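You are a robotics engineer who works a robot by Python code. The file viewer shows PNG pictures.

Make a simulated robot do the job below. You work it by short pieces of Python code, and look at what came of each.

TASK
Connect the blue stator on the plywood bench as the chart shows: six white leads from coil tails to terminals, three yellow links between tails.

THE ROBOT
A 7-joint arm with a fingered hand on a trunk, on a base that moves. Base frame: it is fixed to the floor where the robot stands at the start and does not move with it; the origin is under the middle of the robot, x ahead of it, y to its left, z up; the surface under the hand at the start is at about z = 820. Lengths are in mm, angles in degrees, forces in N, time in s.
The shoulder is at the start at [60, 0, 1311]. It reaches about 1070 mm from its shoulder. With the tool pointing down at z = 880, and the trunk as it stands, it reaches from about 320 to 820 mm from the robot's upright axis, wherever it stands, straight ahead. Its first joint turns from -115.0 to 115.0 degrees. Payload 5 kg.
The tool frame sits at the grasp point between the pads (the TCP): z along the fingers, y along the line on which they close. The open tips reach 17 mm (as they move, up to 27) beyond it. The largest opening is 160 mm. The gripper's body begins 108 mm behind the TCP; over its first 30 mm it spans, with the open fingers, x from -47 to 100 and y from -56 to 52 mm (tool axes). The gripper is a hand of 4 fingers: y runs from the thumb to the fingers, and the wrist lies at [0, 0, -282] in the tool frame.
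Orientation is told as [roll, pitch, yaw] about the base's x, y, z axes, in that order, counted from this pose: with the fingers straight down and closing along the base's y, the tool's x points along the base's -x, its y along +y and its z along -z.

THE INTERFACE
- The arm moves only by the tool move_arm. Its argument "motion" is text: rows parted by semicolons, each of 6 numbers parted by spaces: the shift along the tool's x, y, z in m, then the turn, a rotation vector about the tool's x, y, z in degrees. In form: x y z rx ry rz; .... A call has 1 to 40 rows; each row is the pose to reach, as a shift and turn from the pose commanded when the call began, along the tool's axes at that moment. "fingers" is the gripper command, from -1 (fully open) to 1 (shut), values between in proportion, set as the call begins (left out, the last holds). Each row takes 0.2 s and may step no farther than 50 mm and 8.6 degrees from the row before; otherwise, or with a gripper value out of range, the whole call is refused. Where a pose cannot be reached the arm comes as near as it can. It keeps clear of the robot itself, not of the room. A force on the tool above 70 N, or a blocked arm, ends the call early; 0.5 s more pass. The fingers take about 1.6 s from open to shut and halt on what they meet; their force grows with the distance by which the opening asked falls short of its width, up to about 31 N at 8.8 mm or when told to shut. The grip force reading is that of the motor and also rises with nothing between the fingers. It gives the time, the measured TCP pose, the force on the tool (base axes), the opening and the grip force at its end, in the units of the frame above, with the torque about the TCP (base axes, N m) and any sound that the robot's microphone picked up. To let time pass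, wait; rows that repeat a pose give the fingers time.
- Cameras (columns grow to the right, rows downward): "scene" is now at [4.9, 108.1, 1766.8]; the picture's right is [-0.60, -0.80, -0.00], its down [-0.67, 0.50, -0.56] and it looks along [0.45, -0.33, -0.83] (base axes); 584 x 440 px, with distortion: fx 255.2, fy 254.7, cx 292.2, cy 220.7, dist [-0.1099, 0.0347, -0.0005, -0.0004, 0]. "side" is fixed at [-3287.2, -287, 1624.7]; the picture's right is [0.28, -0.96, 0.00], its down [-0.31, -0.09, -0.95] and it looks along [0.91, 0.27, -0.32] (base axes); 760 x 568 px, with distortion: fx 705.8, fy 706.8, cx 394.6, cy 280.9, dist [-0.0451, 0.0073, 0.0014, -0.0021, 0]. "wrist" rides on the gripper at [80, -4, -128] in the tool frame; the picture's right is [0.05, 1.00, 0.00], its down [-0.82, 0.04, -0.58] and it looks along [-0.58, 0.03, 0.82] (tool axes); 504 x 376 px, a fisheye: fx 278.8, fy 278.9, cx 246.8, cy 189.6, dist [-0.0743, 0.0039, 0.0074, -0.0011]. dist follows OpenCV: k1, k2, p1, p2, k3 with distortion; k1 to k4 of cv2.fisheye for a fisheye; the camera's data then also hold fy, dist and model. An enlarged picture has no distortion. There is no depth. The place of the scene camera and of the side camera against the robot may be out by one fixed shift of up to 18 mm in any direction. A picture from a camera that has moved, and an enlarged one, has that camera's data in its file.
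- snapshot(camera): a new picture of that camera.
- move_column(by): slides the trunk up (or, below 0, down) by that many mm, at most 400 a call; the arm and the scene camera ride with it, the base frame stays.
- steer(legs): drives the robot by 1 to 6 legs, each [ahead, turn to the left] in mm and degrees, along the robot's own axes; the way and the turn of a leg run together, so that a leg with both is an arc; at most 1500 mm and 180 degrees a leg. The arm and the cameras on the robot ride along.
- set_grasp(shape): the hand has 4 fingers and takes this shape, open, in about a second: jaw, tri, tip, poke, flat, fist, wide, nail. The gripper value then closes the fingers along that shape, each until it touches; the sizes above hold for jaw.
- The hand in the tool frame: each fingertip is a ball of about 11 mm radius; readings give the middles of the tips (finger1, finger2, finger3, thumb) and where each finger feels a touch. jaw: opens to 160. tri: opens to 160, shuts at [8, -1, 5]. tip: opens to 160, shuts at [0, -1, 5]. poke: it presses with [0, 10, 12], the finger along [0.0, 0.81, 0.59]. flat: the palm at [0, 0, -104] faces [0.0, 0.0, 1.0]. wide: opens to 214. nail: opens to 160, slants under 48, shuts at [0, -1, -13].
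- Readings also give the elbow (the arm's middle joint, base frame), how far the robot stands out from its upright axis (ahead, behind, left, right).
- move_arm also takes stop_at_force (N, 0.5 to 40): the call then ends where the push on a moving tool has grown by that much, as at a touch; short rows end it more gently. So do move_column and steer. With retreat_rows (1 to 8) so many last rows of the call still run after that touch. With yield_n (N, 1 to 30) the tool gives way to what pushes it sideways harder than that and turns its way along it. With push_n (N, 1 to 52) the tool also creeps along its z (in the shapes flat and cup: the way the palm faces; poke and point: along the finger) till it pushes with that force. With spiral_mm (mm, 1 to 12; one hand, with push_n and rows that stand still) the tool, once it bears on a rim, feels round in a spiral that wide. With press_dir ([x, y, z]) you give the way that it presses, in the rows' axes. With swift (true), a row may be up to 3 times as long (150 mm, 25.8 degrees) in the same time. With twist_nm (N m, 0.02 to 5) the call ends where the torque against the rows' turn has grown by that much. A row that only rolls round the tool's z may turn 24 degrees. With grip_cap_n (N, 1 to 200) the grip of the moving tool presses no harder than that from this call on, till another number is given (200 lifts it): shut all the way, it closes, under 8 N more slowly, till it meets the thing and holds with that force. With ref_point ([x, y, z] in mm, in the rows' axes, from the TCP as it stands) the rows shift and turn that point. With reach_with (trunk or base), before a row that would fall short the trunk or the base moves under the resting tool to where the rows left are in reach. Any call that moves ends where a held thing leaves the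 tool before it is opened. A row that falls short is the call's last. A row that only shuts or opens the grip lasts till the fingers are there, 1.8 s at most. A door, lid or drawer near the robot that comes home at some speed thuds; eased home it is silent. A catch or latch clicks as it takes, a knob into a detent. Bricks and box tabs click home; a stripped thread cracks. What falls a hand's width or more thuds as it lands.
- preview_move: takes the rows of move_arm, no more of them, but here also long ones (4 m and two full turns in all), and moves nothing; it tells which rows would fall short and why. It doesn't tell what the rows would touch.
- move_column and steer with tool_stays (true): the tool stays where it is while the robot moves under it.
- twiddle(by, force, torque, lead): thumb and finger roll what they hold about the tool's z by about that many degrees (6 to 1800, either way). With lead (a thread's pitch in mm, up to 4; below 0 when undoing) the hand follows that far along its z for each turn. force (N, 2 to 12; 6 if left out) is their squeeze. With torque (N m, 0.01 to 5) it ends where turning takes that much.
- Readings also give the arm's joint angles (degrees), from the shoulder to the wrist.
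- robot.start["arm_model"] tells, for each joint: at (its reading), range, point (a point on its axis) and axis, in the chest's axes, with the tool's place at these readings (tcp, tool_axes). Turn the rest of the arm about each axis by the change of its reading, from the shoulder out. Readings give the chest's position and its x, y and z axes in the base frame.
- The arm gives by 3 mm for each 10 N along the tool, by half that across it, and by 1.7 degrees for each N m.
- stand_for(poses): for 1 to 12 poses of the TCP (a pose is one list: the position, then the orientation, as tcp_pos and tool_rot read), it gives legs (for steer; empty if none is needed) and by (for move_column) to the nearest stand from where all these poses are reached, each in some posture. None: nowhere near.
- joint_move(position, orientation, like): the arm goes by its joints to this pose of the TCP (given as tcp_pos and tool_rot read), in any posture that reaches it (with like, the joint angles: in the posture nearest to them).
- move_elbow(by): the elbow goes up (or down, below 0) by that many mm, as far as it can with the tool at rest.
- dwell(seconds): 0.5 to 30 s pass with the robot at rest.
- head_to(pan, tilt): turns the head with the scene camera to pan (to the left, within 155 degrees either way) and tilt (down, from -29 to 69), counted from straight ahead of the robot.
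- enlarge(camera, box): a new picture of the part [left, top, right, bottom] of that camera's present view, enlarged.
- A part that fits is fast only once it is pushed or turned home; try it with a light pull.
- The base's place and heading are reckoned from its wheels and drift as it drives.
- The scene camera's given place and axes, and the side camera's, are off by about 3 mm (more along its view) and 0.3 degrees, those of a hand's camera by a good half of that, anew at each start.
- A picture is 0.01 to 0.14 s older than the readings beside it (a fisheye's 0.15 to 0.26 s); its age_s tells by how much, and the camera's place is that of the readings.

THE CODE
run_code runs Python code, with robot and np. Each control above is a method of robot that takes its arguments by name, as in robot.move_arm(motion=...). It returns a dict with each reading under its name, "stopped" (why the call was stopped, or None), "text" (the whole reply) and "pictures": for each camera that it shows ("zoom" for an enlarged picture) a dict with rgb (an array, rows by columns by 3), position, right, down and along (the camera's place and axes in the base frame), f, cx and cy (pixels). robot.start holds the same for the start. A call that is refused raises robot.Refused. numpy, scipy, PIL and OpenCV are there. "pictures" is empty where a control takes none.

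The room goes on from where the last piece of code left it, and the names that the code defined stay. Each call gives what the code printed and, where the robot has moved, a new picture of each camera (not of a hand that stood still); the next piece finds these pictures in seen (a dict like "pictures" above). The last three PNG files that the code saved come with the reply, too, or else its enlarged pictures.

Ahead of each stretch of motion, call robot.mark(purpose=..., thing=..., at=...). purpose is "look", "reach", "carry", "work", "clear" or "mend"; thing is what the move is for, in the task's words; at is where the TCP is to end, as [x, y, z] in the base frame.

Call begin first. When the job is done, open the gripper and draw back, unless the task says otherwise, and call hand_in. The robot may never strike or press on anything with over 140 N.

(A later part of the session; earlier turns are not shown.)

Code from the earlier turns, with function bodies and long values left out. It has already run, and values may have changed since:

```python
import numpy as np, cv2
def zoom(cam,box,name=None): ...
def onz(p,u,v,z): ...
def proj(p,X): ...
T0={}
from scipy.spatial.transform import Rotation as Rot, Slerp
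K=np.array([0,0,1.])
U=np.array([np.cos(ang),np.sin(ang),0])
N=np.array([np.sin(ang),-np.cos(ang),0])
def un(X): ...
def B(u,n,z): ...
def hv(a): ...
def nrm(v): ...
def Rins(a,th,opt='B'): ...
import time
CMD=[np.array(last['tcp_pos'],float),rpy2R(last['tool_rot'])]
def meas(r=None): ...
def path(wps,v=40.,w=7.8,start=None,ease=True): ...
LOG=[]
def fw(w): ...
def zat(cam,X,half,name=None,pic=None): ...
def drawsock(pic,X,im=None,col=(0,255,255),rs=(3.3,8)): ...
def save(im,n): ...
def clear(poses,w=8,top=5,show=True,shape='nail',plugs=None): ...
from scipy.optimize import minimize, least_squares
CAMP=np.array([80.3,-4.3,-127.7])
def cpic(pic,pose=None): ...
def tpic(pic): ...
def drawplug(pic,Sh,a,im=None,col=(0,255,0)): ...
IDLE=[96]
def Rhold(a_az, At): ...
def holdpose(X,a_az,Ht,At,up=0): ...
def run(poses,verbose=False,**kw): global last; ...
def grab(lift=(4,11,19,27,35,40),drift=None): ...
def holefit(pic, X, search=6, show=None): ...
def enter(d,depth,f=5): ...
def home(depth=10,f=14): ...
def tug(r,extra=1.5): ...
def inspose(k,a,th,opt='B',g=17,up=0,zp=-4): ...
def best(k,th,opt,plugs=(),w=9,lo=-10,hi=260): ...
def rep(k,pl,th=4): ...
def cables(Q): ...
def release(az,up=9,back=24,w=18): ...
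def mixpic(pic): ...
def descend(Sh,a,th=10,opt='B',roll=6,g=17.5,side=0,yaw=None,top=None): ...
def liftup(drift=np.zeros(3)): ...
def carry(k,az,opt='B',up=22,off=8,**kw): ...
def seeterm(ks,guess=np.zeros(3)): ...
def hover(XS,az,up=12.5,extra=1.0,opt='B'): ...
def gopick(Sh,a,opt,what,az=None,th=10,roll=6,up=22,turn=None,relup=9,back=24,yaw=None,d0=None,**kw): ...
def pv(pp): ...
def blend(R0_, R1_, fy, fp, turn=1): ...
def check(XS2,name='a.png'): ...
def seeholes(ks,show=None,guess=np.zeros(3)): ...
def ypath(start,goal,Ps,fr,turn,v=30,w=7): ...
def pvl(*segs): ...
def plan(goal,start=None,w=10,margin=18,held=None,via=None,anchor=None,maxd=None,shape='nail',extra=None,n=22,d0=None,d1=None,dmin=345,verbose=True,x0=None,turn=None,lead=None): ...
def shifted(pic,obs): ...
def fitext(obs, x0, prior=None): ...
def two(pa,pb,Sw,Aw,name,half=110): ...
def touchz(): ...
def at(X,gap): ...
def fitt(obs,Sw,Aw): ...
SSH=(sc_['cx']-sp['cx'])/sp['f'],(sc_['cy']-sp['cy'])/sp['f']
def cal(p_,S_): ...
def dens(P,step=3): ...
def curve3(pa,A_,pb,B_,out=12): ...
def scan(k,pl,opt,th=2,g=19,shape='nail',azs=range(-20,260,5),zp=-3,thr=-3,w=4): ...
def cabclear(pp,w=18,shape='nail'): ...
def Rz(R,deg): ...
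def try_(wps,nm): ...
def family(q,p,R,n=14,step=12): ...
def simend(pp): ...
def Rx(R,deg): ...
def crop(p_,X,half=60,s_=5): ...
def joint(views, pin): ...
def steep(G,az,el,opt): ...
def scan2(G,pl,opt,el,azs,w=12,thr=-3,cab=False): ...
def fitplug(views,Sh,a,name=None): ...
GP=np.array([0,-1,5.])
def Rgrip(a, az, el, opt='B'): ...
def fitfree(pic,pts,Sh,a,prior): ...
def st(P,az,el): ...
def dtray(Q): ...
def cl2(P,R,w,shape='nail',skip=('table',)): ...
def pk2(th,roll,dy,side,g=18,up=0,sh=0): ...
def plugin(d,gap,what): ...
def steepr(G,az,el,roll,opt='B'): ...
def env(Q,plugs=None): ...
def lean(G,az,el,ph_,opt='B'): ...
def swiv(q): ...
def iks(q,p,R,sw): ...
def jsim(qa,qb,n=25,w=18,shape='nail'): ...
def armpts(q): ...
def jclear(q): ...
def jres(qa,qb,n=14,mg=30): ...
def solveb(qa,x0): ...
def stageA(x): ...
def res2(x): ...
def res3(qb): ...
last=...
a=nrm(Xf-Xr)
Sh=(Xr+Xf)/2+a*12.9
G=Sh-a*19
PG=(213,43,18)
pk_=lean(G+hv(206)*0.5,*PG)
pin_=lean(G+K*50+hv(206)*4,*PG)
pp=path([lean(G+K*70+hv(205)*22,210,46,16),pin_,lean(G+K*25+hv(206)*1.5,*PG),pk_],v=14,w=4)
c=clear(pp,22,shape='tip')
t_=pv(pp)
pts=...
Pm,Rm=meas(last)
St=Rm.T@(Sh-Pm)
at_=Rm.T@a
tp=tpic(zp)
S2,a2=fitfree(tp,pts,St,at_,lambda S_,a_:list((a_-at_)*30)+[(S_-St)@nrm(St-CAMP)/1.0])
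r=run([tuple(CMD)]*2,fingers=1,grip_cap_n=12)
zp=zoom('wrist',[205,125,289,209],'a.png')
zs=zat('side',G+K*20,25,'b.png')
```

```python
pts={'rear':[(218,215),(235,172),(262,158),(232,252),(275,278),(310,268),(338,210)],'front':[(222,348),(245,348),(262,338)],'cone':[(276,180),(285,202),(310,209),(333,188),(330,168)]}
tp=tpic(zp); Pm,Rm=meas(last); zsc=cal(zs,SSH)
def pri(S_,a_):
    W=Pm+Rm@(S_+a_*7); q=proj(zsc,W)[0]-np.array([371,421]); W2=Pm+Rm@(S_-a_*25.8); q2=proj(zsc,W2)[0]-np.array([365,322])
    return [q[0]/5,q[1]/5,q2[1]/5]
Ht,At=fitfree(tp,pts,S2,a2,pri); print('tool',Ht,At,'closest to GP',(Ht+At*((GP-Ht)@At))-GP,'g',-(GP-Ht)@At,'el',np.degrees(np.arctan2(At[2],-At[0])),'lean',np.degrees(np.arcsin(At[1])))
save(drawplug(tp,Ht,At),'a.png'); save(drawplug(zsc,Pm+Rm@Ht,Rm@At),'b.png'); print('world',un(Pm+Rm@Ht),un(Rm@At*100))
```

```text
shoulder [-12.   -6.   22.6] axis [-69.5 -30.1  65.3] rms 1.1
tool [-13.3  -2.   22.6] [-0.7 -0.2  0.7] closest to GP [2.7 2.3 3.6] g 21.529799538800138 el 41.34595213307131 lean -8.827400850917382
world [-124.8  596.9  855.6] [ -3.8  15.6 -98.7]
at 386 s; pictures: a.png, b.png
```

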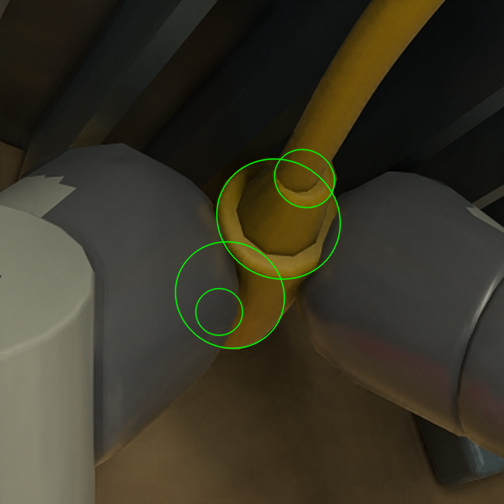

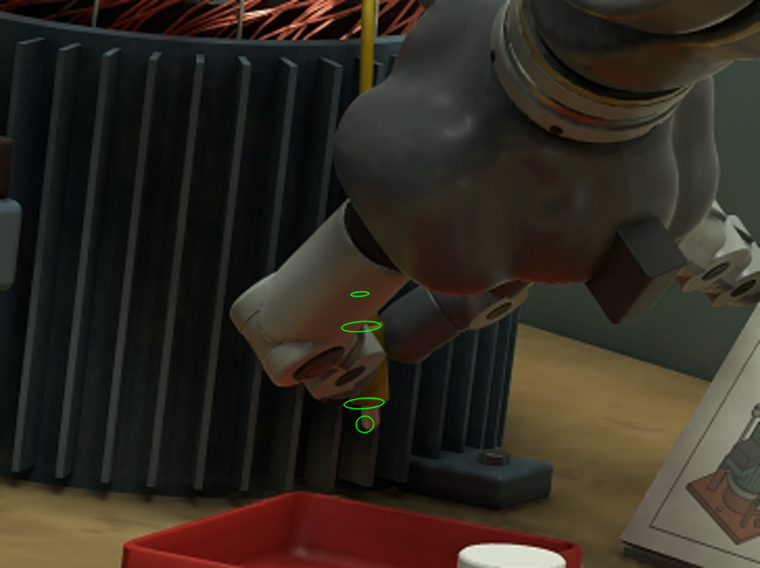

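```python
for i,(ps_,kw,tx_) in enumerate(LOG):
    if 'shape: tip' in tx_ and 'touch' in tx_:
        d={l.split(':')[0]:l.split(':',1)[1] for l in tx_.split('\n') if ':' in l}
        print(i,d['time'],d['width'],d['grip_force'],d['contact_force'],d['touch'],d['fingertips'][22:],kw.get('grip_cap_n'))
Pm,Rm=meas(last)
for t_ in last['fingertips']:
    w_=un(Pm+Rm@np.array(t_)); print(w_,np.hypot(w_[0]+4.6,w_[1]-611.5).round(1))
for t_ in last['touch']:
    if t_: w_=un(Pm+Rm@np.array(t_)); print('touch',w_,np.hypot(w_[0]+4.6,w_[1]-611.5).round(1))
```

```text
4  14.8  17.6  0.1  [0.2, -0.5, 1.6]  [-, -, -, [8.0, -24.0, 18.9]] , [-0.3, 18.9, 6.5], [-30.0, 124.0, -14.3], [0.3, -20.7, 4.8]] None
5  15.4  17.6  0.1  [1.3, 0.5, 2.8]  [-, -, -, [8.1, -25.8, 19.7]] , [-0.3, 18.9, 6.5], [-30.0, 124.0, -14.3], [0.6, -21.5, 4.4]] None
6  16.9  0.0  4.7  [0.5, -0.7, 3.5]  [-, [3.4, 3.4, 14.4], -, [3.4, -5.0, 10.5]]  [0.5, 5.7, 5.3], [-30.2, 119.1, -10.3], [-0.6, -9.1, 3.6]] 20
116  298.5  8.2  12.0  [0.3, -0.4, -1.0]  [-, [-0.7, 6.8, 4.7], -, [-0.8, -5.0, 3.9]] [-0.2, 15.3, 5.8], [-29.7, 103.9, -0.5], [0.1, -15.0, 3.8]] 12
117  301.8  7.8  20.4  [-1.0, -0.3, -1.4]  [-, [-0.4, 6.9, 5.5], -, [-0.1, -4.9, 3.9]] [-0.2, 15.3, 5.8], [-30.3, 95.6, 4.8], [0.2, -14.1, 4.3]] 20
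118  314.7  7.4  20.3  [2.4, -0.5, -1.4]  [-, [0.4, 7.6, 5.7], -, [0.7, -5.5, 5.3]] [0.5, 14.1, 5.8], [-30.3, 95.6, 4.8], [0.2, -14.1, 4.3]] None
119  318.6  7.4  19.7  [-1.2, -0.6, 0.9]  [-, [-0.3, 7.5, 6.3], -, [0.0, -5.1, 5.4]] [0.5, 14.1, 5.8], [-30.3, 95.6, 4.8], [0.2, -14.1, 4.3]] None
120  320.7  7.4  20.1  [-0.3, -0.1, -0.7]  [-, [0.5, 7.5, 7.1], -, [-0.2, -4.7, 6.0]] [0.5, 14.1, 5.8], [-30.3, 95.6, 4.8], [0.2, -14.1, 4.3]] None
121  327.8  7.1  20.2  [0.4, -0.2, -0.9]  [-, [0.1, 7.1, 6.8], -, [0.3, -5.6, 6.7]]  [0.5, 14.1, 5.8], [-30.3, 95.6, 4.8], [0.9, -14.2, 2.6]] None
122  328.8  7.1  20.2  [-0.4, -0.9, -0.2]  [-, [-0.4, 6.9, 7.2], -, [0.5, -5.1, 7.4]]  [0.5, 14.1, 5.8], [-30.3, 95.6, 4.8], [0.9, -14.2, 2.6]] None
123  331.3  7.1  20.0  [-0.7, -0.1, 2.3]  [-, [-0.5, 6.4, 6.9], -, [0.2, -4.4, 6.9]]  [0.5, 14.1, 5.8], [-30.3, 95.6, 4.8], [0.9, -14.2, 2.6]] None
124  333.3  7.6  20.3  [-0.2, -0.8, 10.2]  [-, [-0.2, 7.1, 7.3], -, [-0.1, -5.3, 7.0]]  [0.5, 14.1, 5.8], [-30.3, 95.6, 4.8], [-0.5, -13.0, 3.6]] None
125  334.5  7.8  20.0  [0.3, -1.0, -3.7]  [-, [0.3, 7.3, 7.1], -, [0.5, -5.0, 6.6]]  [0.5, 14.1, 5.8], [-30.3, 95.6, 4.8], [-0.5, -13.0, 3.6]] None
142  384.8  22.3  0.1  [-1.2, -2.8, 1.0]  [-, [6.5, 19.1, 19.4], -, -] , [-0.2, 22.3, 5.7], [-30.1, 121.2, -12.6], [0.4, -24.4, 4.1]] None
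143  386.3  7.1  12.0  [-1.8, -2.1, 0.5]  [-, [3.3, 9.9, 10.6], -, [1.4, -4.2, 8.1]]  [-0.3, 14.5, 6.4], [-29.9, 114.3, -6.6], [0.2, -13.6, 4.0]] 12
[-122.2  695.4  943.7] 144.5
[-128.   606.2  880.3] 123.5
[-161.2  704.   898.8] 181.8
[-128.5  578.8  873.6] 128.1
touch [-122.4  602.1  878.6] 118.1
touch [-125.   588.5  874.6] 122.6
at 386 s; pictures: none, as the robot has not moved
```

```python
IDLE[0]=112
Gt=Ht-At*21.5
Rc=CMD[1]; G0=CMD[0]+Rc@Gt; print(un(G0))
R1=Rins(213,44); R1=Rot.from_rotvec(hv(213)*np.radians(12)).as_matrix()@R1
def gp_(P,R): return (B(*P)-R@Gt,R)
wps=[gp_((-127.5,593,887),Rc),gp_((-133,599,925),Slerp([0,1],Rot.from_matrix([Rc,R1]))(0.3).as_matrix()),gp_((-139,607,985),R1)]
pp=path(wps,v=16,w=4); c=clear(pp,8,shape='tip'); t_=pv(pp); print(t_,len(pp))
if 'every row' in t_:
    robot.mark(purpose='carry',thing='yellow link 6-12, free plug to tail 6',at=[float(x) for x in lean(T0[6]+K*21,213,43,9)[0]])
    r=run(pp,fingers=1,grip_cap_n=12); time.sleep(0.3); print(r['fingertips'])
    zp=zoom('wrist',[205,125,289,209],'a.png'); zs=zat('side',B(-100,600,1030),36,'b.png'); zh=zat('scene',B(-70,600,1030),40,'c.png')
```

```text
[-123.3  593.6  876.7]
clear: poster-idle 4@2, stator-f2 4@0, labels-f2 32@8, coil-f2 39@6, tray-th 42@0
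every row is in reach 9
t 388.8 un [-147.6  605.2  988.5] err [-0.7  0.5 -0.2] rot [ 0.1 -0.1  0.1] F [0.0, 0.0, 0.1] w 6.1 g 4.8 elbow [-123.  379. 1450.] q [  79.   74.  -22.   69.   37.   96. -105.] 
    ['touch: [-, [2.7, 7.6, 7.7], -, [1.5, -4.1, 7.5]]']
[[30.4, 98.5, 3.5], [-0.3, 14.5, 6.4], [-29.8, 101.2, 2.0], [-0.1, -14.2, 4.3]]
at 389 s; pictures: scene, wrist, side, a.png, b.png, c.png
```

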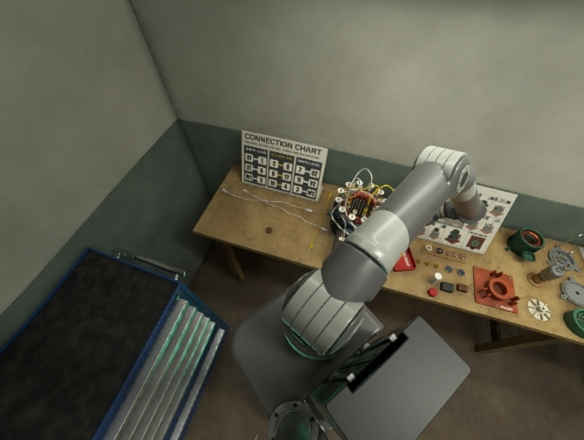

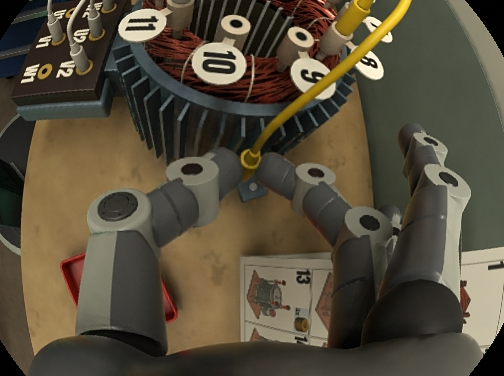

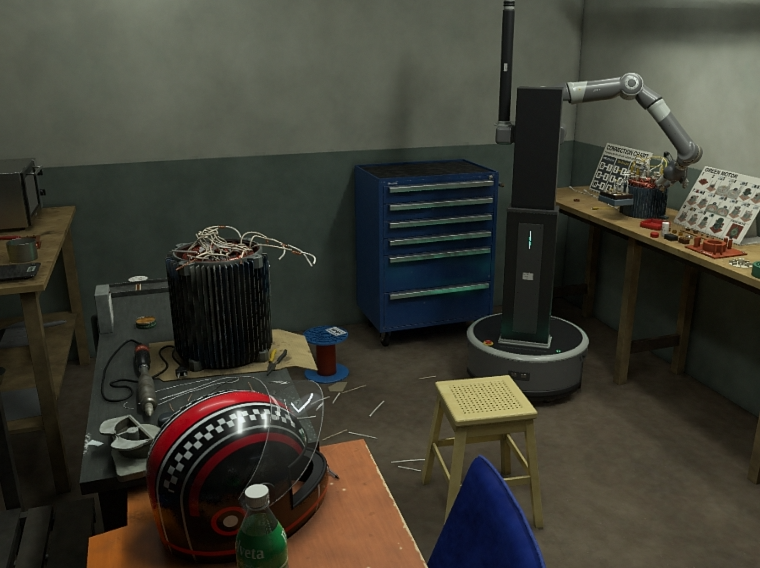

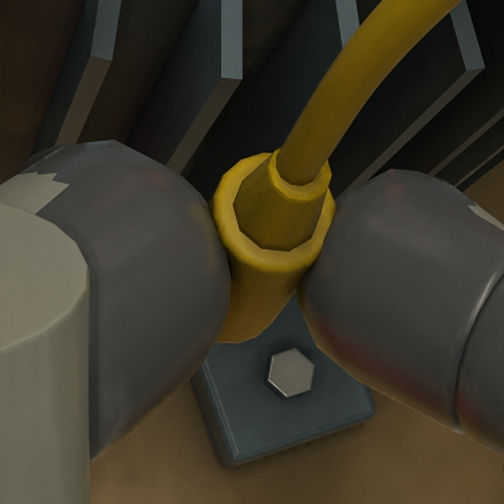

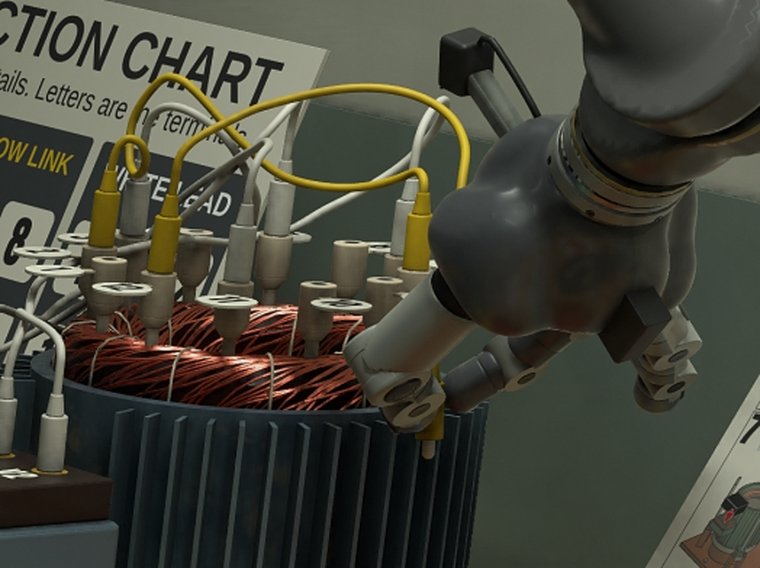

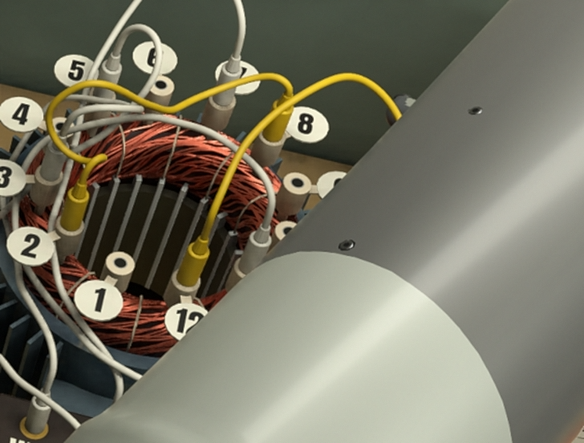

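```python
IDLE[0]=98
AZ=215
R6=Rhold(AZ,At); print('el',np.degrees(np.arcsin(-R6[2,2])),'y',un(R6[:,1]*100))
g6=un(T0[6]+hv(AZ)*3+K*(21.5+42))
sl=Slerp([0,1],Rot.from_matrix([CMD[1],R6]))
wps=[gp_((-141,611,1060),sl(0.3).as_matrix()),gp_((-118,622,1135),sl(0.6).as_matrix()),gp_((-50,657,1162),sl(0.9).as_matrix()),gp_((g6[0]-8,g6[1]-2,1132),R6),gp_(g6,R6)]
pp=path(wps,v=20,w=4); c=clear(pp,8,shape='tip'); print(cabclear(pp[-10:],8,'tip')); t_=pvl(pp,[holdpose(T0[6],AZ,Ht,At,up=-5)]); print(t_,len(pp))
print([round(float(cables(np.array([un(p_+R_@(Ht+7*At))]))[0])) for p_,R_ in pp])
if 'every row' in t_ and c>4:
    r=run(pp,fingers=1,grip_cap_n=20); time.sleep(0.4); print(r['fingertips'])
    zp=zoom('wrist',[205,130,289,214],'a.png'); zs=zat('side',T0[6]+K*50,28,'b.png'); zh=zat('scene',T0[6]+K*40,30,'c.png')
```

```text
el 40.75147062588945 y [13.1 97.9 15.3]
clear: poster-idle 10@0, labels-th 20@1, plug7-th 25@18, stator-th 28@0, plug5-th 34@18
68f2 66f2 67f2 61f2 49f2 37th 19th 2th -5f2 -10f2
every row is in reach 19
[20, 24, 31, 38, 44, 52, 57, 61, 65, 58, 51, 48, 47, 37, 24, 18, 21, 25, 26]
t 393.0 un [   3.2  679.8 1092.6] err [-0.1 -0.2  0.9] rot [-0.  -0.  -0.2] F [-0.5, 0.4, 0.2] w 5.8 g 9.2 elbow [ -37.  398. 1491.] q [ 66.  68. -20.  65.  30. 104. -94.] 
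    ['touch: [-, [2.9, 9.1, 8.6], -, [1.5, -3.7, 8.3]]']
[[29.5, 94.9, 4.6], [-0.3, 14.5, 6.4], [-30.7, 95.4, 4.5], [-0.6, -13.1, 4.2]]
at 393 s; pictures: scene, wrist, side, a.png, b.png, c.png
```

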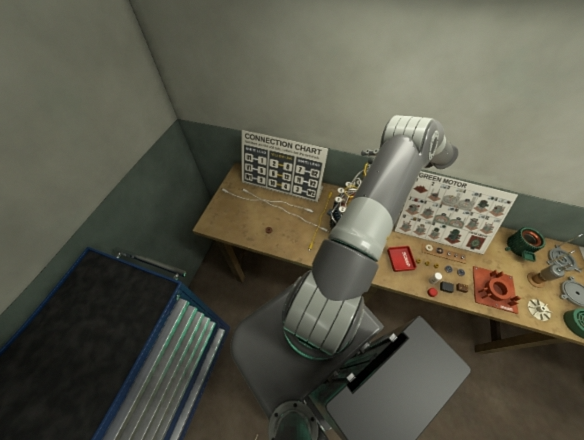

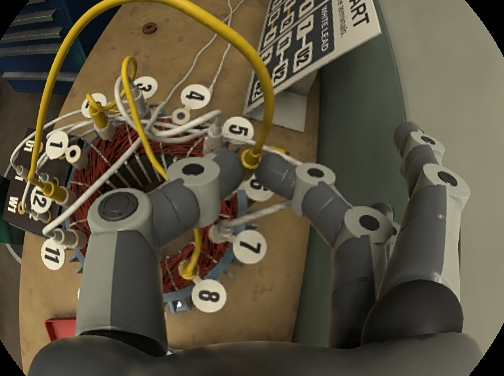

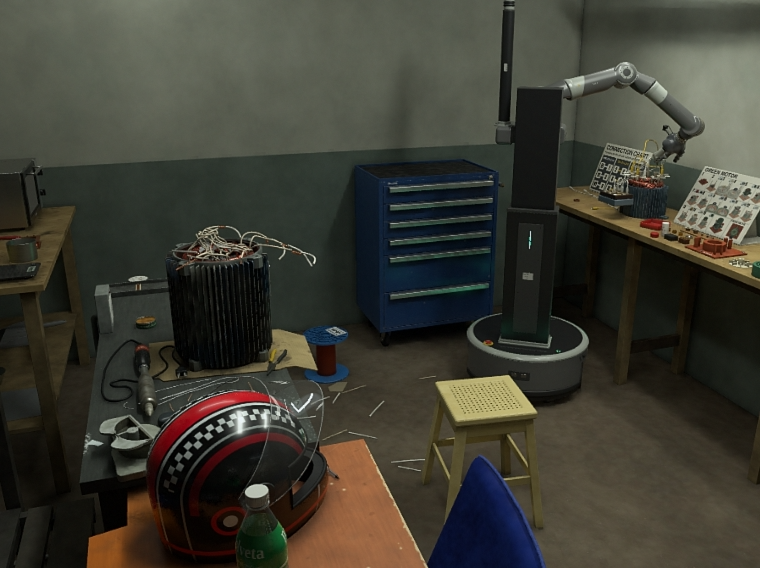

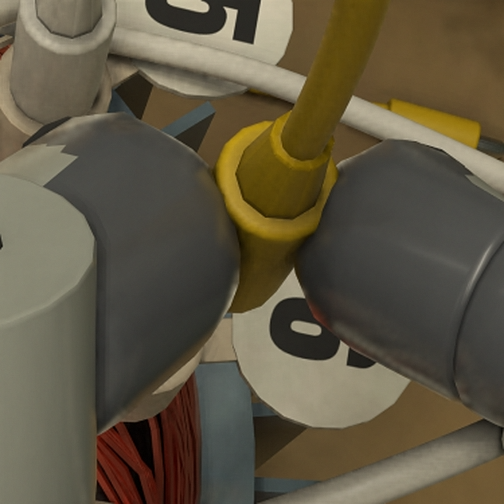

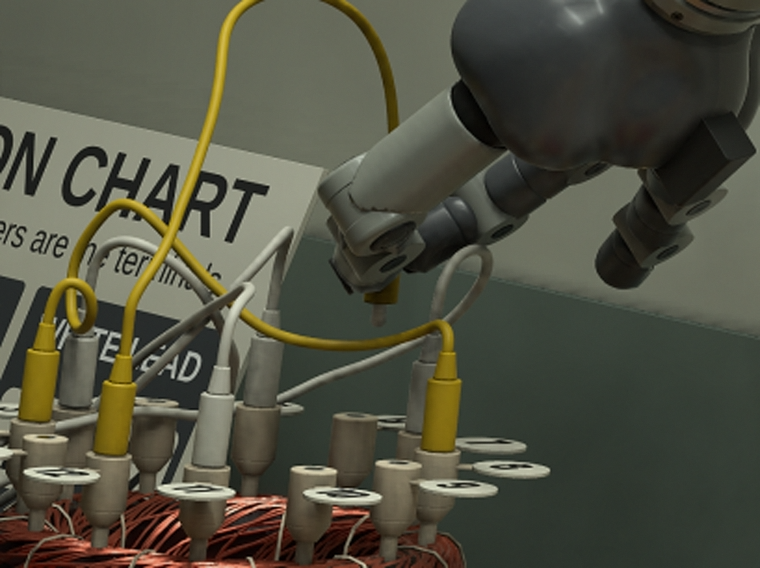

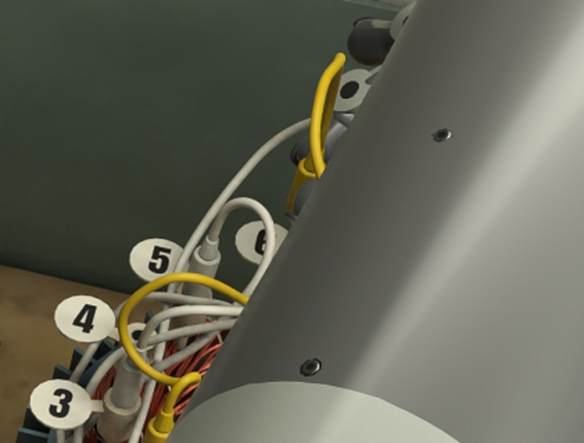

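```python
pw=robot.snapshot(camera='wrist')['pictures']['wrist']
zs=zat('side',T0[6]+K*25,14,'b.png',ps:=robot.snapshot(camera='side')['pictures']['side']); zsc=cal(zs,SSH)
z4=cpic(zat('wrist',T0[4],36,None,pw)); z1=cpic(zat('wrist',T0[1],36,None,pw))
X4,r4,s4=holefit(z4,T0[4]); X1,r1,s1=holefit(z1,T0[1]); print(un(X4-T0[4]),r4,s4,un(X1-T0[1]),r1,s1)
zp=zoom('wrist',[205,130,289,214]); cb=cpic(zp)
im=drawsock(cb,T0[6]); im=drawsock(cb,T0[5],im); save(im,'a.png')
im=drawsock(zsc,T0[6]); 
for k in (5,7,8,9,10,4): im=drawsock(zsc,T0[k],im)
save(drawplug(zsc,CMD[0]+CMD[1]@Ht,CMD[1]@At,im),'b.png')
save(np.hstack([drawsock(z4,X4),drawsock(z1,X1)]),'c.png')
```

```text
[-1.5 -4.   0. ] 3.2527817554588765 25.355989974418442 [-1.3 -3.9  0. ] 3.1595157963112364 38.11000096088487
at 393 s; pictures: a.png, b.png, c.png
```

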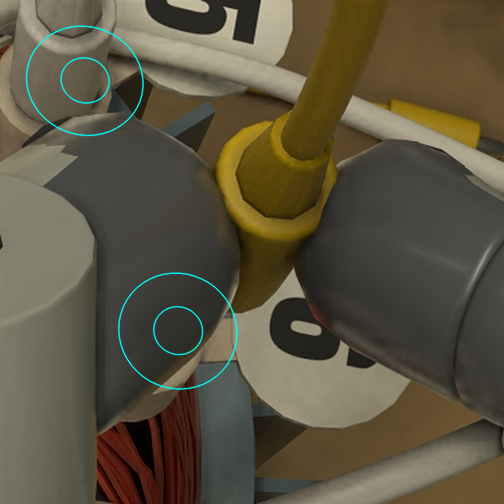

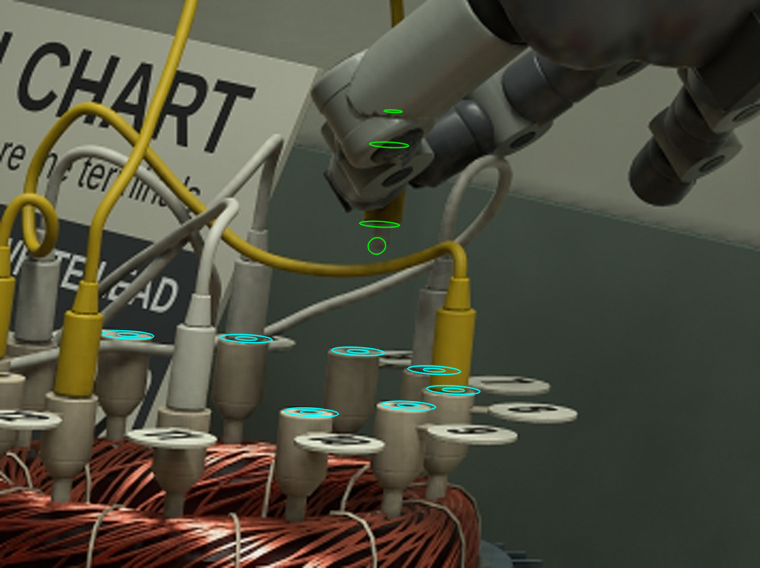

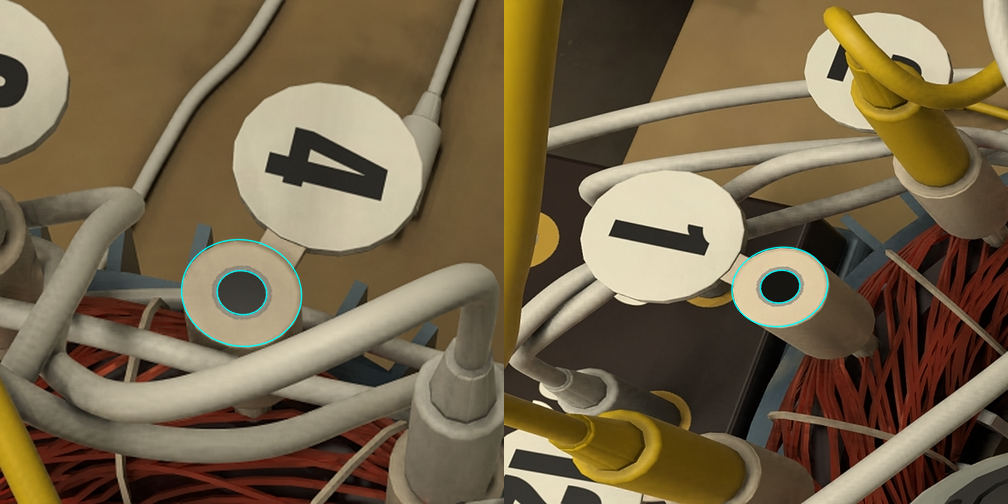

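```python
def circfit(pic,px,z):
    P=np.array([un(onz(pic,*p,z))[:2] for p in px]); s=least_squares(lambda x:np.linalg.norm(P-x[:2],axis=1)-x[2],np.r_[P.mean(0),14]); return s.x
for z_ in (1020,1023):
    t4=circfit(z4,[(233,160),(260,103),(330,83),(395,110),(424,170),(400,228),(330,254),(262,222)],z_)
    t6=circfit(cb,[(232,330),(238,368),(270,410),(325,428),(375,416),(408,382)],z_)
    t1=circfit(z1,[(582-504,235),(610-504,185),(670-504,169),(725-504,190),(745-504,230),(720-504,283),(660-504,301),(600-504,277)],z_)
    sc=np.array([-4.6,611.5])
    f_=lambda t,k: (t[:2]-(un(T0[k])[:2]+nrm(un(T0[k])[:2]-sc)*27)).round(1)
    print(z_,'tag4',f_(t4,4),t4[2].round(1),'tag1',f_(t1,1),t1[2].round(1),'tag6',f_(t6,6),t6[2].round(1))
pts={'rear':[(216,170),(235,134),(265,122),(238,222),(280,238),(315,225),(336,180)],'front':[(232,312),(252,311),(272,296)],'cone':[(273,135),(283,158),(308,168),(332,150)]}
tp=tpic(zp); t_=last['touch']; Tm=(np.array(t_[1])+np.array(t_[3]))/2; print('touch mid',Tm)
def pri(S_,a_):
    W=CMD[0]+CMD[1]@S_+1.4*U+4*N; q=proj(zsc,W)[0]-np.array([384+4,222]); c_=S_+a_*((Tm-S_)@a_)-Tm
    return [q[0]/3,q[1]/3,c_[0]/1.5,c_[2]/1.5]
Ht2,At2=fitfree(tp,pts,Ht,At,pri); print(Ht,At*100,'->',Ht2,At2*100,'g',-(Tm-Ht2)@At2,'world axis',un(CMD[1]@At2*100),'pin',un(CMD[0]+CMD[1]@(Ht2+7*At2)),un(CMD[0]+CMD[1]@(Ht+7*At)))
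save(drawplug(tp,Ht2,At2),'a.png')
```

```text
1020 tag4 [-2.5 -3.9] 13.6 tag1 [-1.4 -2.9] 13.6 tag6 [-2.2 -5.1] 13.3
1023 tag4 [-4.4 -3.5] 13.4 tag1 [-2.3 -0.8] 13.4 tag6 [-3.1 -5.7] 13.1
touch mid [2.2 2.7 8.4]
shoulder [-12.2  -6.1  23.8] axis [-70.1 -30.9  64.3] rms 1.0
[-13.3  -2.   22.6] [-74.2 -15.3  65.3] -> [-13.5  -2.   23.8] [-75.1 -15.   64.3] g 22.339920623595468 world axis [  -1.3    0.5 -100. ] pin [  12.3  680.8 1058.9] [  11.6  680.8 1059.8]
at 393 s; pictures: a.png
```

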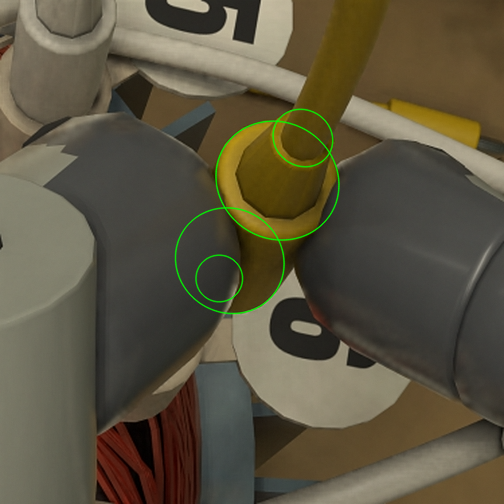

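```python
Ht,At=Ht2,At2
XS=T0[6]-1.6*U-4.4*N
R=Rhold(AZ,At); p=XS+K*(12.5-7)-R@(Ht+7*At)
pp=path([(p+K*12,R),(p,R)],v=7,w=2); clear(pp,8,shape='tip')
r=run(pp,stop_at_force=5); time.sleep(0.5); print(r['stopped'])
zp=zoom('wrist',[205,130,289,214]); cb=cpic(zp)
save(drawsock(cb,XS,drawplug(tpic(zp),Ht,At)),'a.png')
zs=zat('side',T0[6]+K*15,14); c_=crop(cal(zs,SSH),T0[6]+K*12,70,5); save(c_['rgb'],'b.png'); save(zs['rgb'],'c.png')
print(proj(c_,T0[6]),proj(c_,T0[6]+K*5.5))
```

```text
clear: plug7-f2 18@5, tails-th 25@5, plug5-th 25@5, plug8-th 27@5, labels-f2 29@5
t 394.7 un [   2.6  675.2 1063.2] err [-0.9 -0.5  0.2] rot [ 0.1 -0.2  0.1] F [0.4, -1.1, 0.7] w 5.8 g 9.0 elbow [ -41.  399. 1469.] q [ 67.  71. -19.  63.  31. 102. -94.] 
    ['touch: [-, [3.3, 8.3, 8.2], -, [1.6, -4.2, 7.6]]']
None
[[331.1 537.9]] [[341.2 454. ]]
at 395 s; pictures: scene, wrist, side, a.png, b.png, c.png
```

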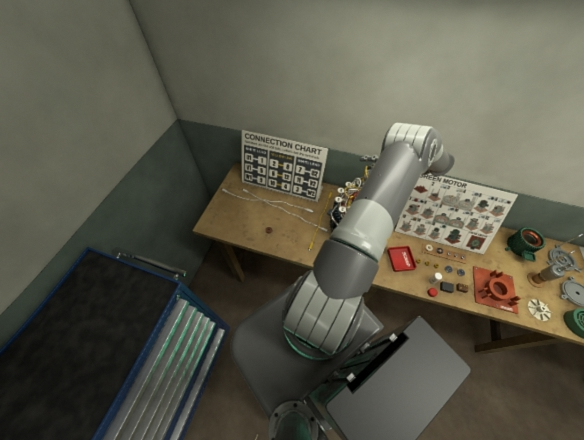

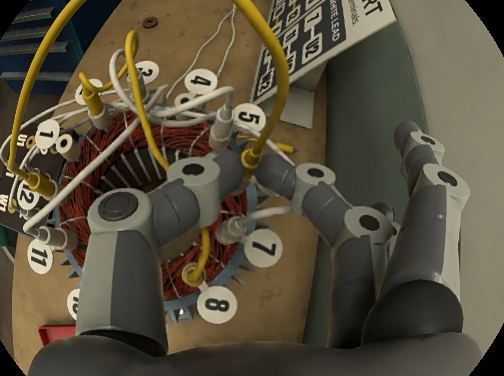

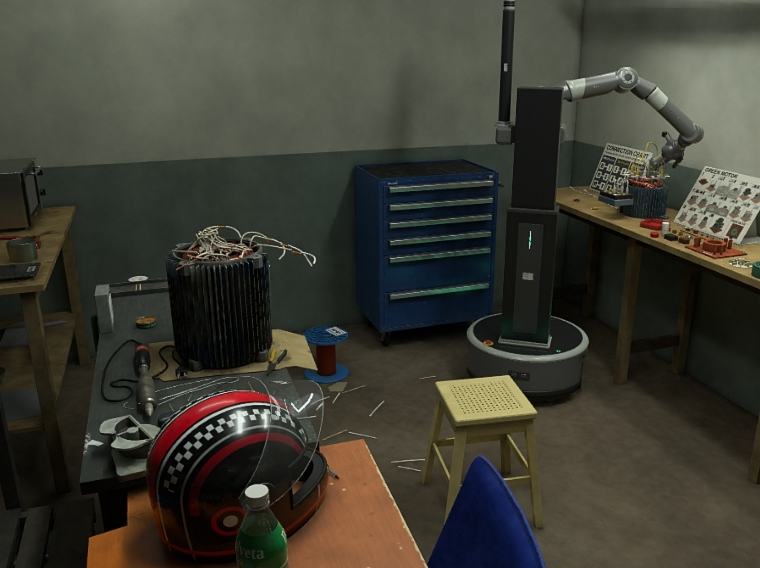

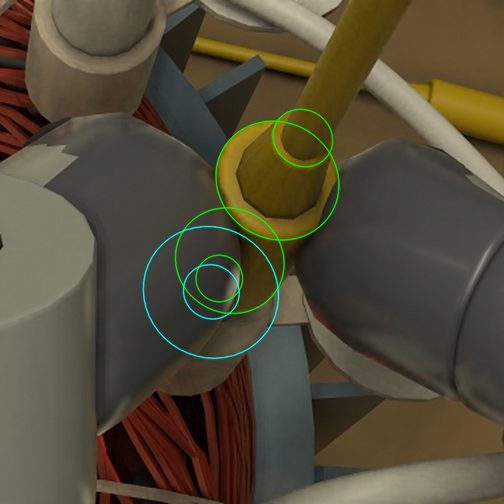

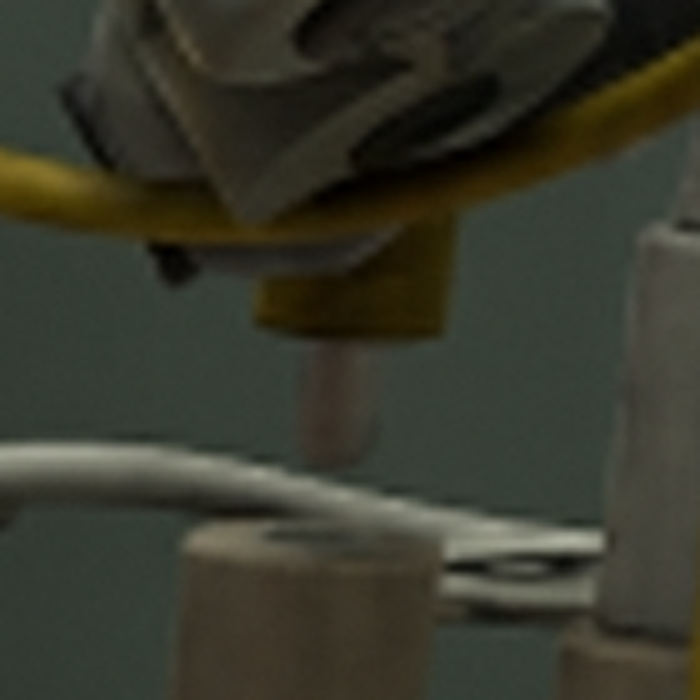

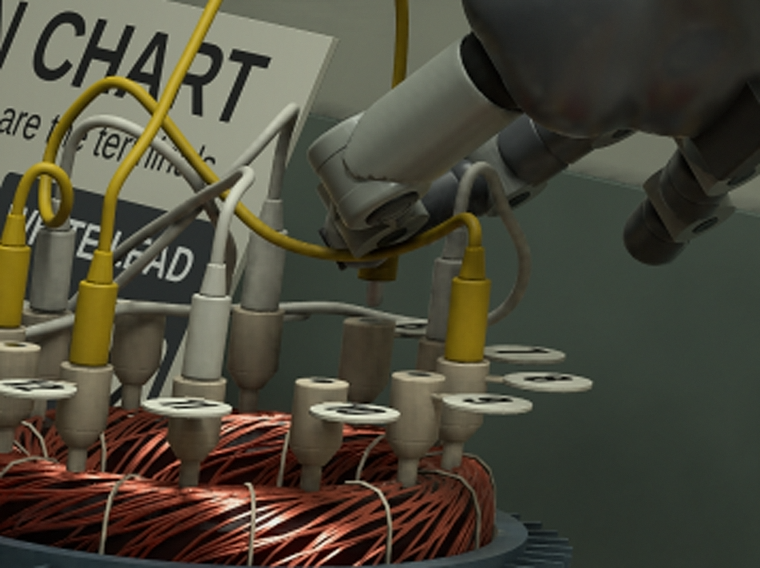

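```python
c2=crop(cb,XS-K*3,110,3); im=c2['rgb'].astype(float); im=np.clip((im/255)**0.7*330-40,0,255).astype(np.uint8); c2['rgb']=im
im2=drawsock(c2,XS,rs=(8,)); im2=drawsock(c2,XS-K*17,im2,col=(255,0,255),rs=(8,)); save(np.hstack([im,im2]),'a.png')
pw=robot.snapshot(camera='wrist')['pictures']['wrist']; z1=cpic(zat('wrist',T0[1],36,None,pw)); X1,r1,s1=holefit(z1,T0[1]); print(un(X1-T0[1]),r1,s1)
z5=cpic(zat('wrist',T0[5],30,None,pw)); z7=cpic(zat('wrist',T0[7],30,None,pw))
save(np.hstack([drawsock(z5,T0[5]+XS-T0[6],rs=(8,)),drawsock(z7,T0[7]+XS-T0[6],rs=(8,))]),'b.png')
```

```text
[-0.8 -4.4  0. ] 3.160729604162281 39.190772675717255
at 395 s; pictures: a.png, b.png
```

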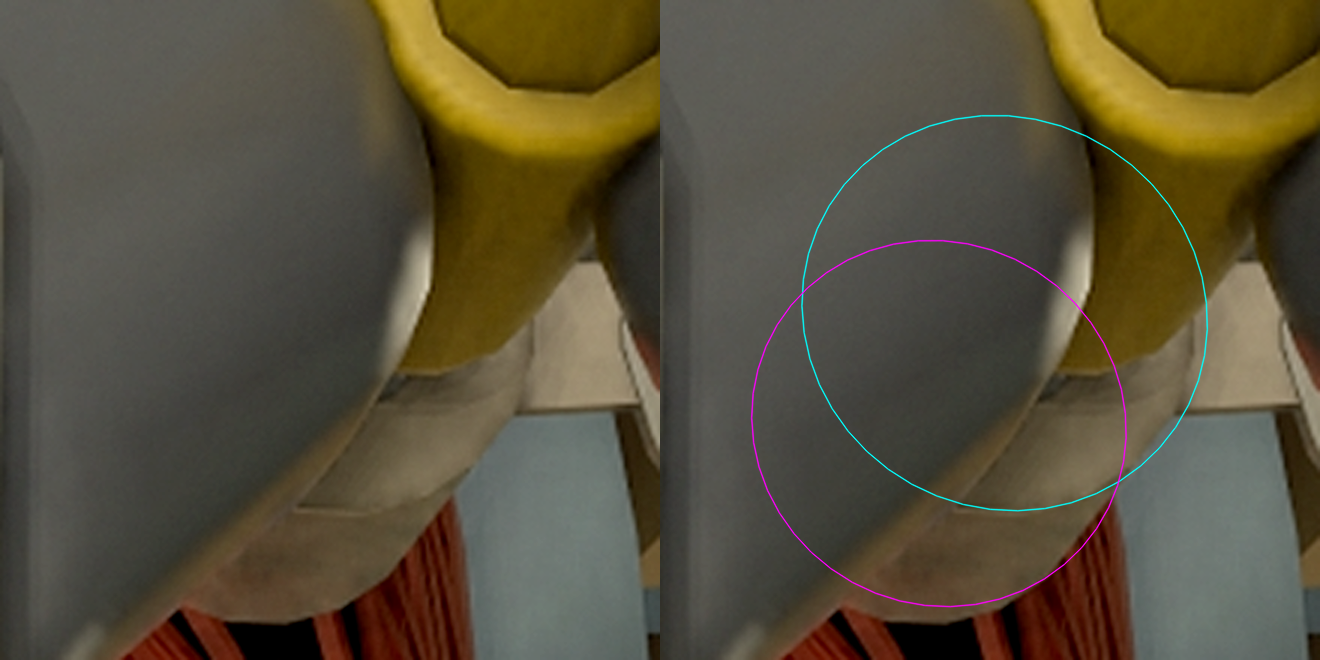

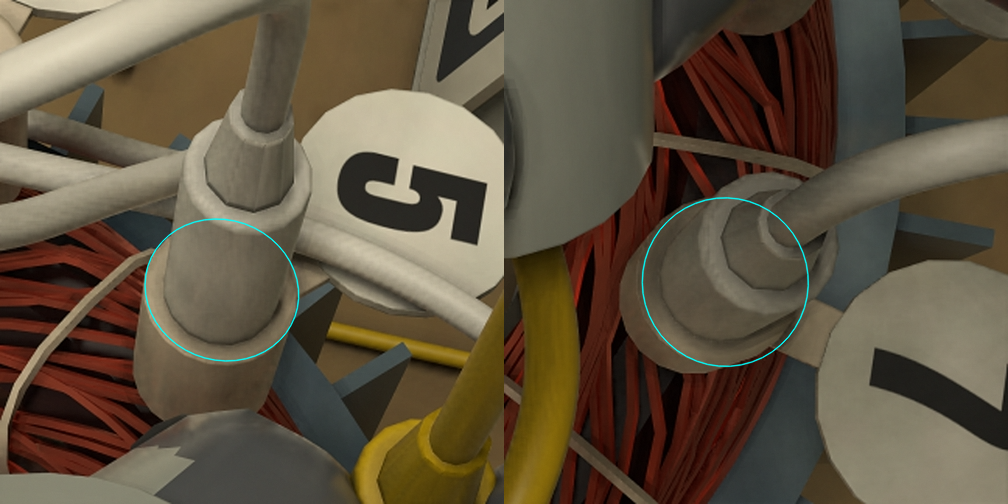

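```python
r,ok=plugin(-0.65*N+0.25*U,7.0,'yellow link 6-12 into tail 6'); print(ok,r['fingertips'])
zp=zoom('wrist',[205,130,289,214],'a.png'); zs=zat('side',T0[6]+K*15,14); c_=crop(cal(zs,SSH),T0[6]+K*12,70,5); save(c_['rgb'],'b.png')
```

```text
t 397.4 un [   3.   674.7 1054. ] err [-0.8 -0.4 -0. ] rot [ 0.  -0.1 -0.1] F [0.1, 0.6, 1.4] w 5.3 g 19.8 elbow [ -47.  401. 1467.] q [ 67.  72. -19.  63.  32. 102. -94.] STOP stopped in row 10: the force on the tool changed by as much as was ask
    ['touch: [-, [2.5, 7.1, 8.2], -, [2.5, -3.5, 6.6]]']
went [ 0.3 -0.6 -9. ]
pin in by about 4.7
t 399.7 un [   0.2  676.6 1044.1] err [-3.6  1.5  1.4] rot [-0.  -0.2 -0.1] F [-2.1, -3.8, 5.5] w 3.1 g 5.3 elbow [ -49.  402. 1460.] q [ 68.  73. -18.  62.  32. 102. -94.] 
    ['touch: [-, [3.2, 4.8, 10.3], -, [2.4, -1.1, 7.8]]']
went [  0.    0.  -11.3]
False [[30.1, 115.0, -6.5], [0.4, 10.7, 4.8], [-29.9, 115.5, -7.5], [0.2, -8.5, 2.7]]
at 400 s; pictures: scene, wrist, side, a.png, b.png
```

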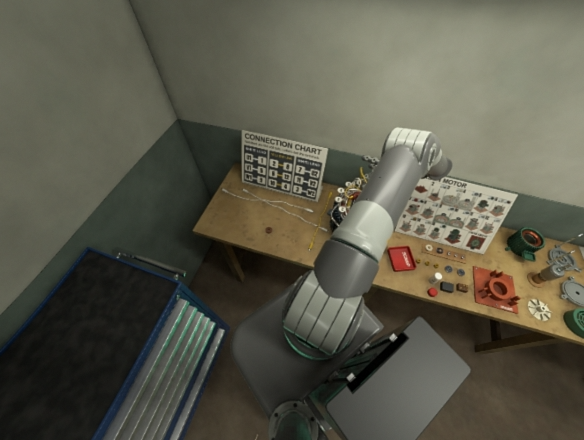

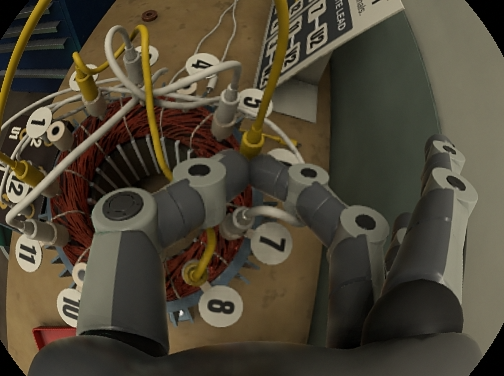

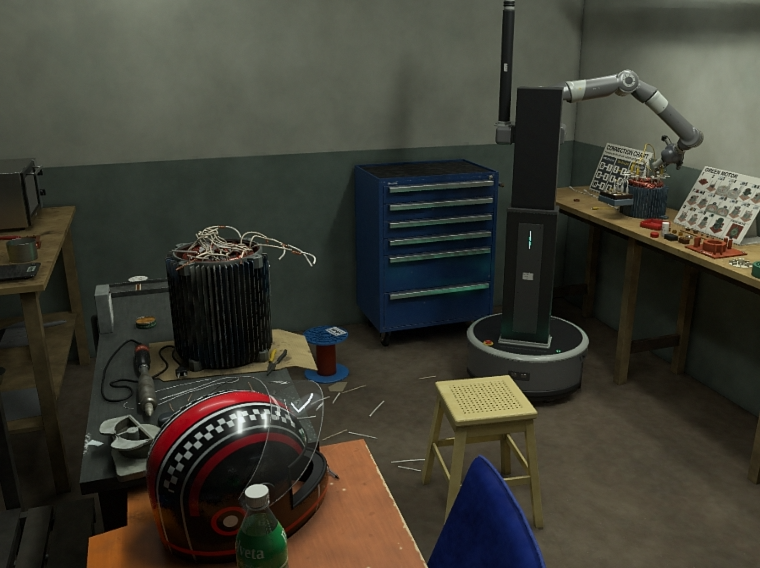

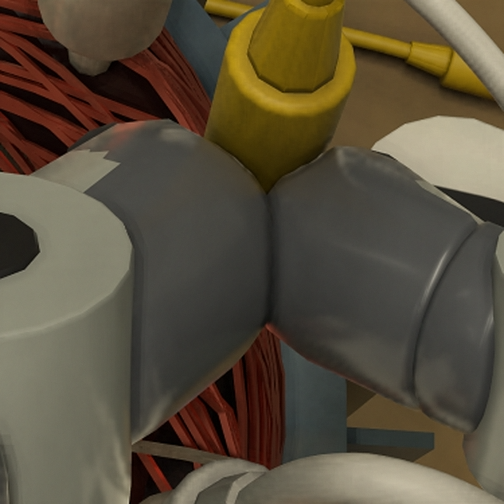

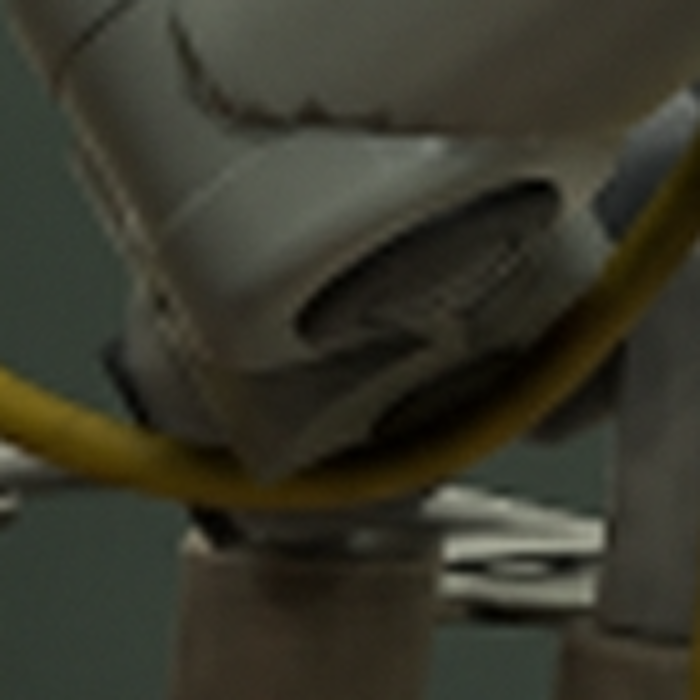

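```python
zp=zoom('wrist',[200,105,300,205],'a.png'); zs=zat('side',T0[6]+K*25,14); c_=crop(cal(zs,SSH),T0[6]+K*25,140,3); save(c_['rgb'],'b.png')
zh=zat('scene',T0[6]+K*30,18,'c.png'); print(last['text'])
```

```text
time: 399.7
tcp_pos: [389.2, -553.4, 1044.1]
tool_rot: [13.4, 48.8, -127.6]
contact_force: [-2.1, -3.8, 5.5]
torque: [0.02, 0.02, -0.04]
width: 3.1
grip_force: 5.3
shape: tip
fingertips: [[30.1, 115.0, -6.5], [0.4, 10.7, 4.8], [-29.9, 115.5, -7.5], [0.2, -8.5, 2.7]]
touch: [-, [3.2, 4.8, 10.3], -, [2.4, -1.1, 7.8]]
joint angles: [67.7, 72.8, -18.3, 62.0, 31.8, 101.5, -94.5]
elbow: [190.6, -357.1, 1459.8]
joints allow a turn about the tool's z of: [300.0, -120.0]
trunk travel left (down, up): [-990.0, 0.0]
robot x, y, heading: [-1.0, 2.5, -0.1]
stands out: [489.0, 302.0, 345.0, 744.0]
chest position: [0.6, 0.2, 1380.8]
chest axes: [[1.0, 0.0, 0.0003], [0.0, 1.0, 0.0003], [-0.0003, -0.0003, 1.0]]
head pan, tilt: [-36.7, 56.2]
at 400 s; pictures: a.png, b.png, c.png
```

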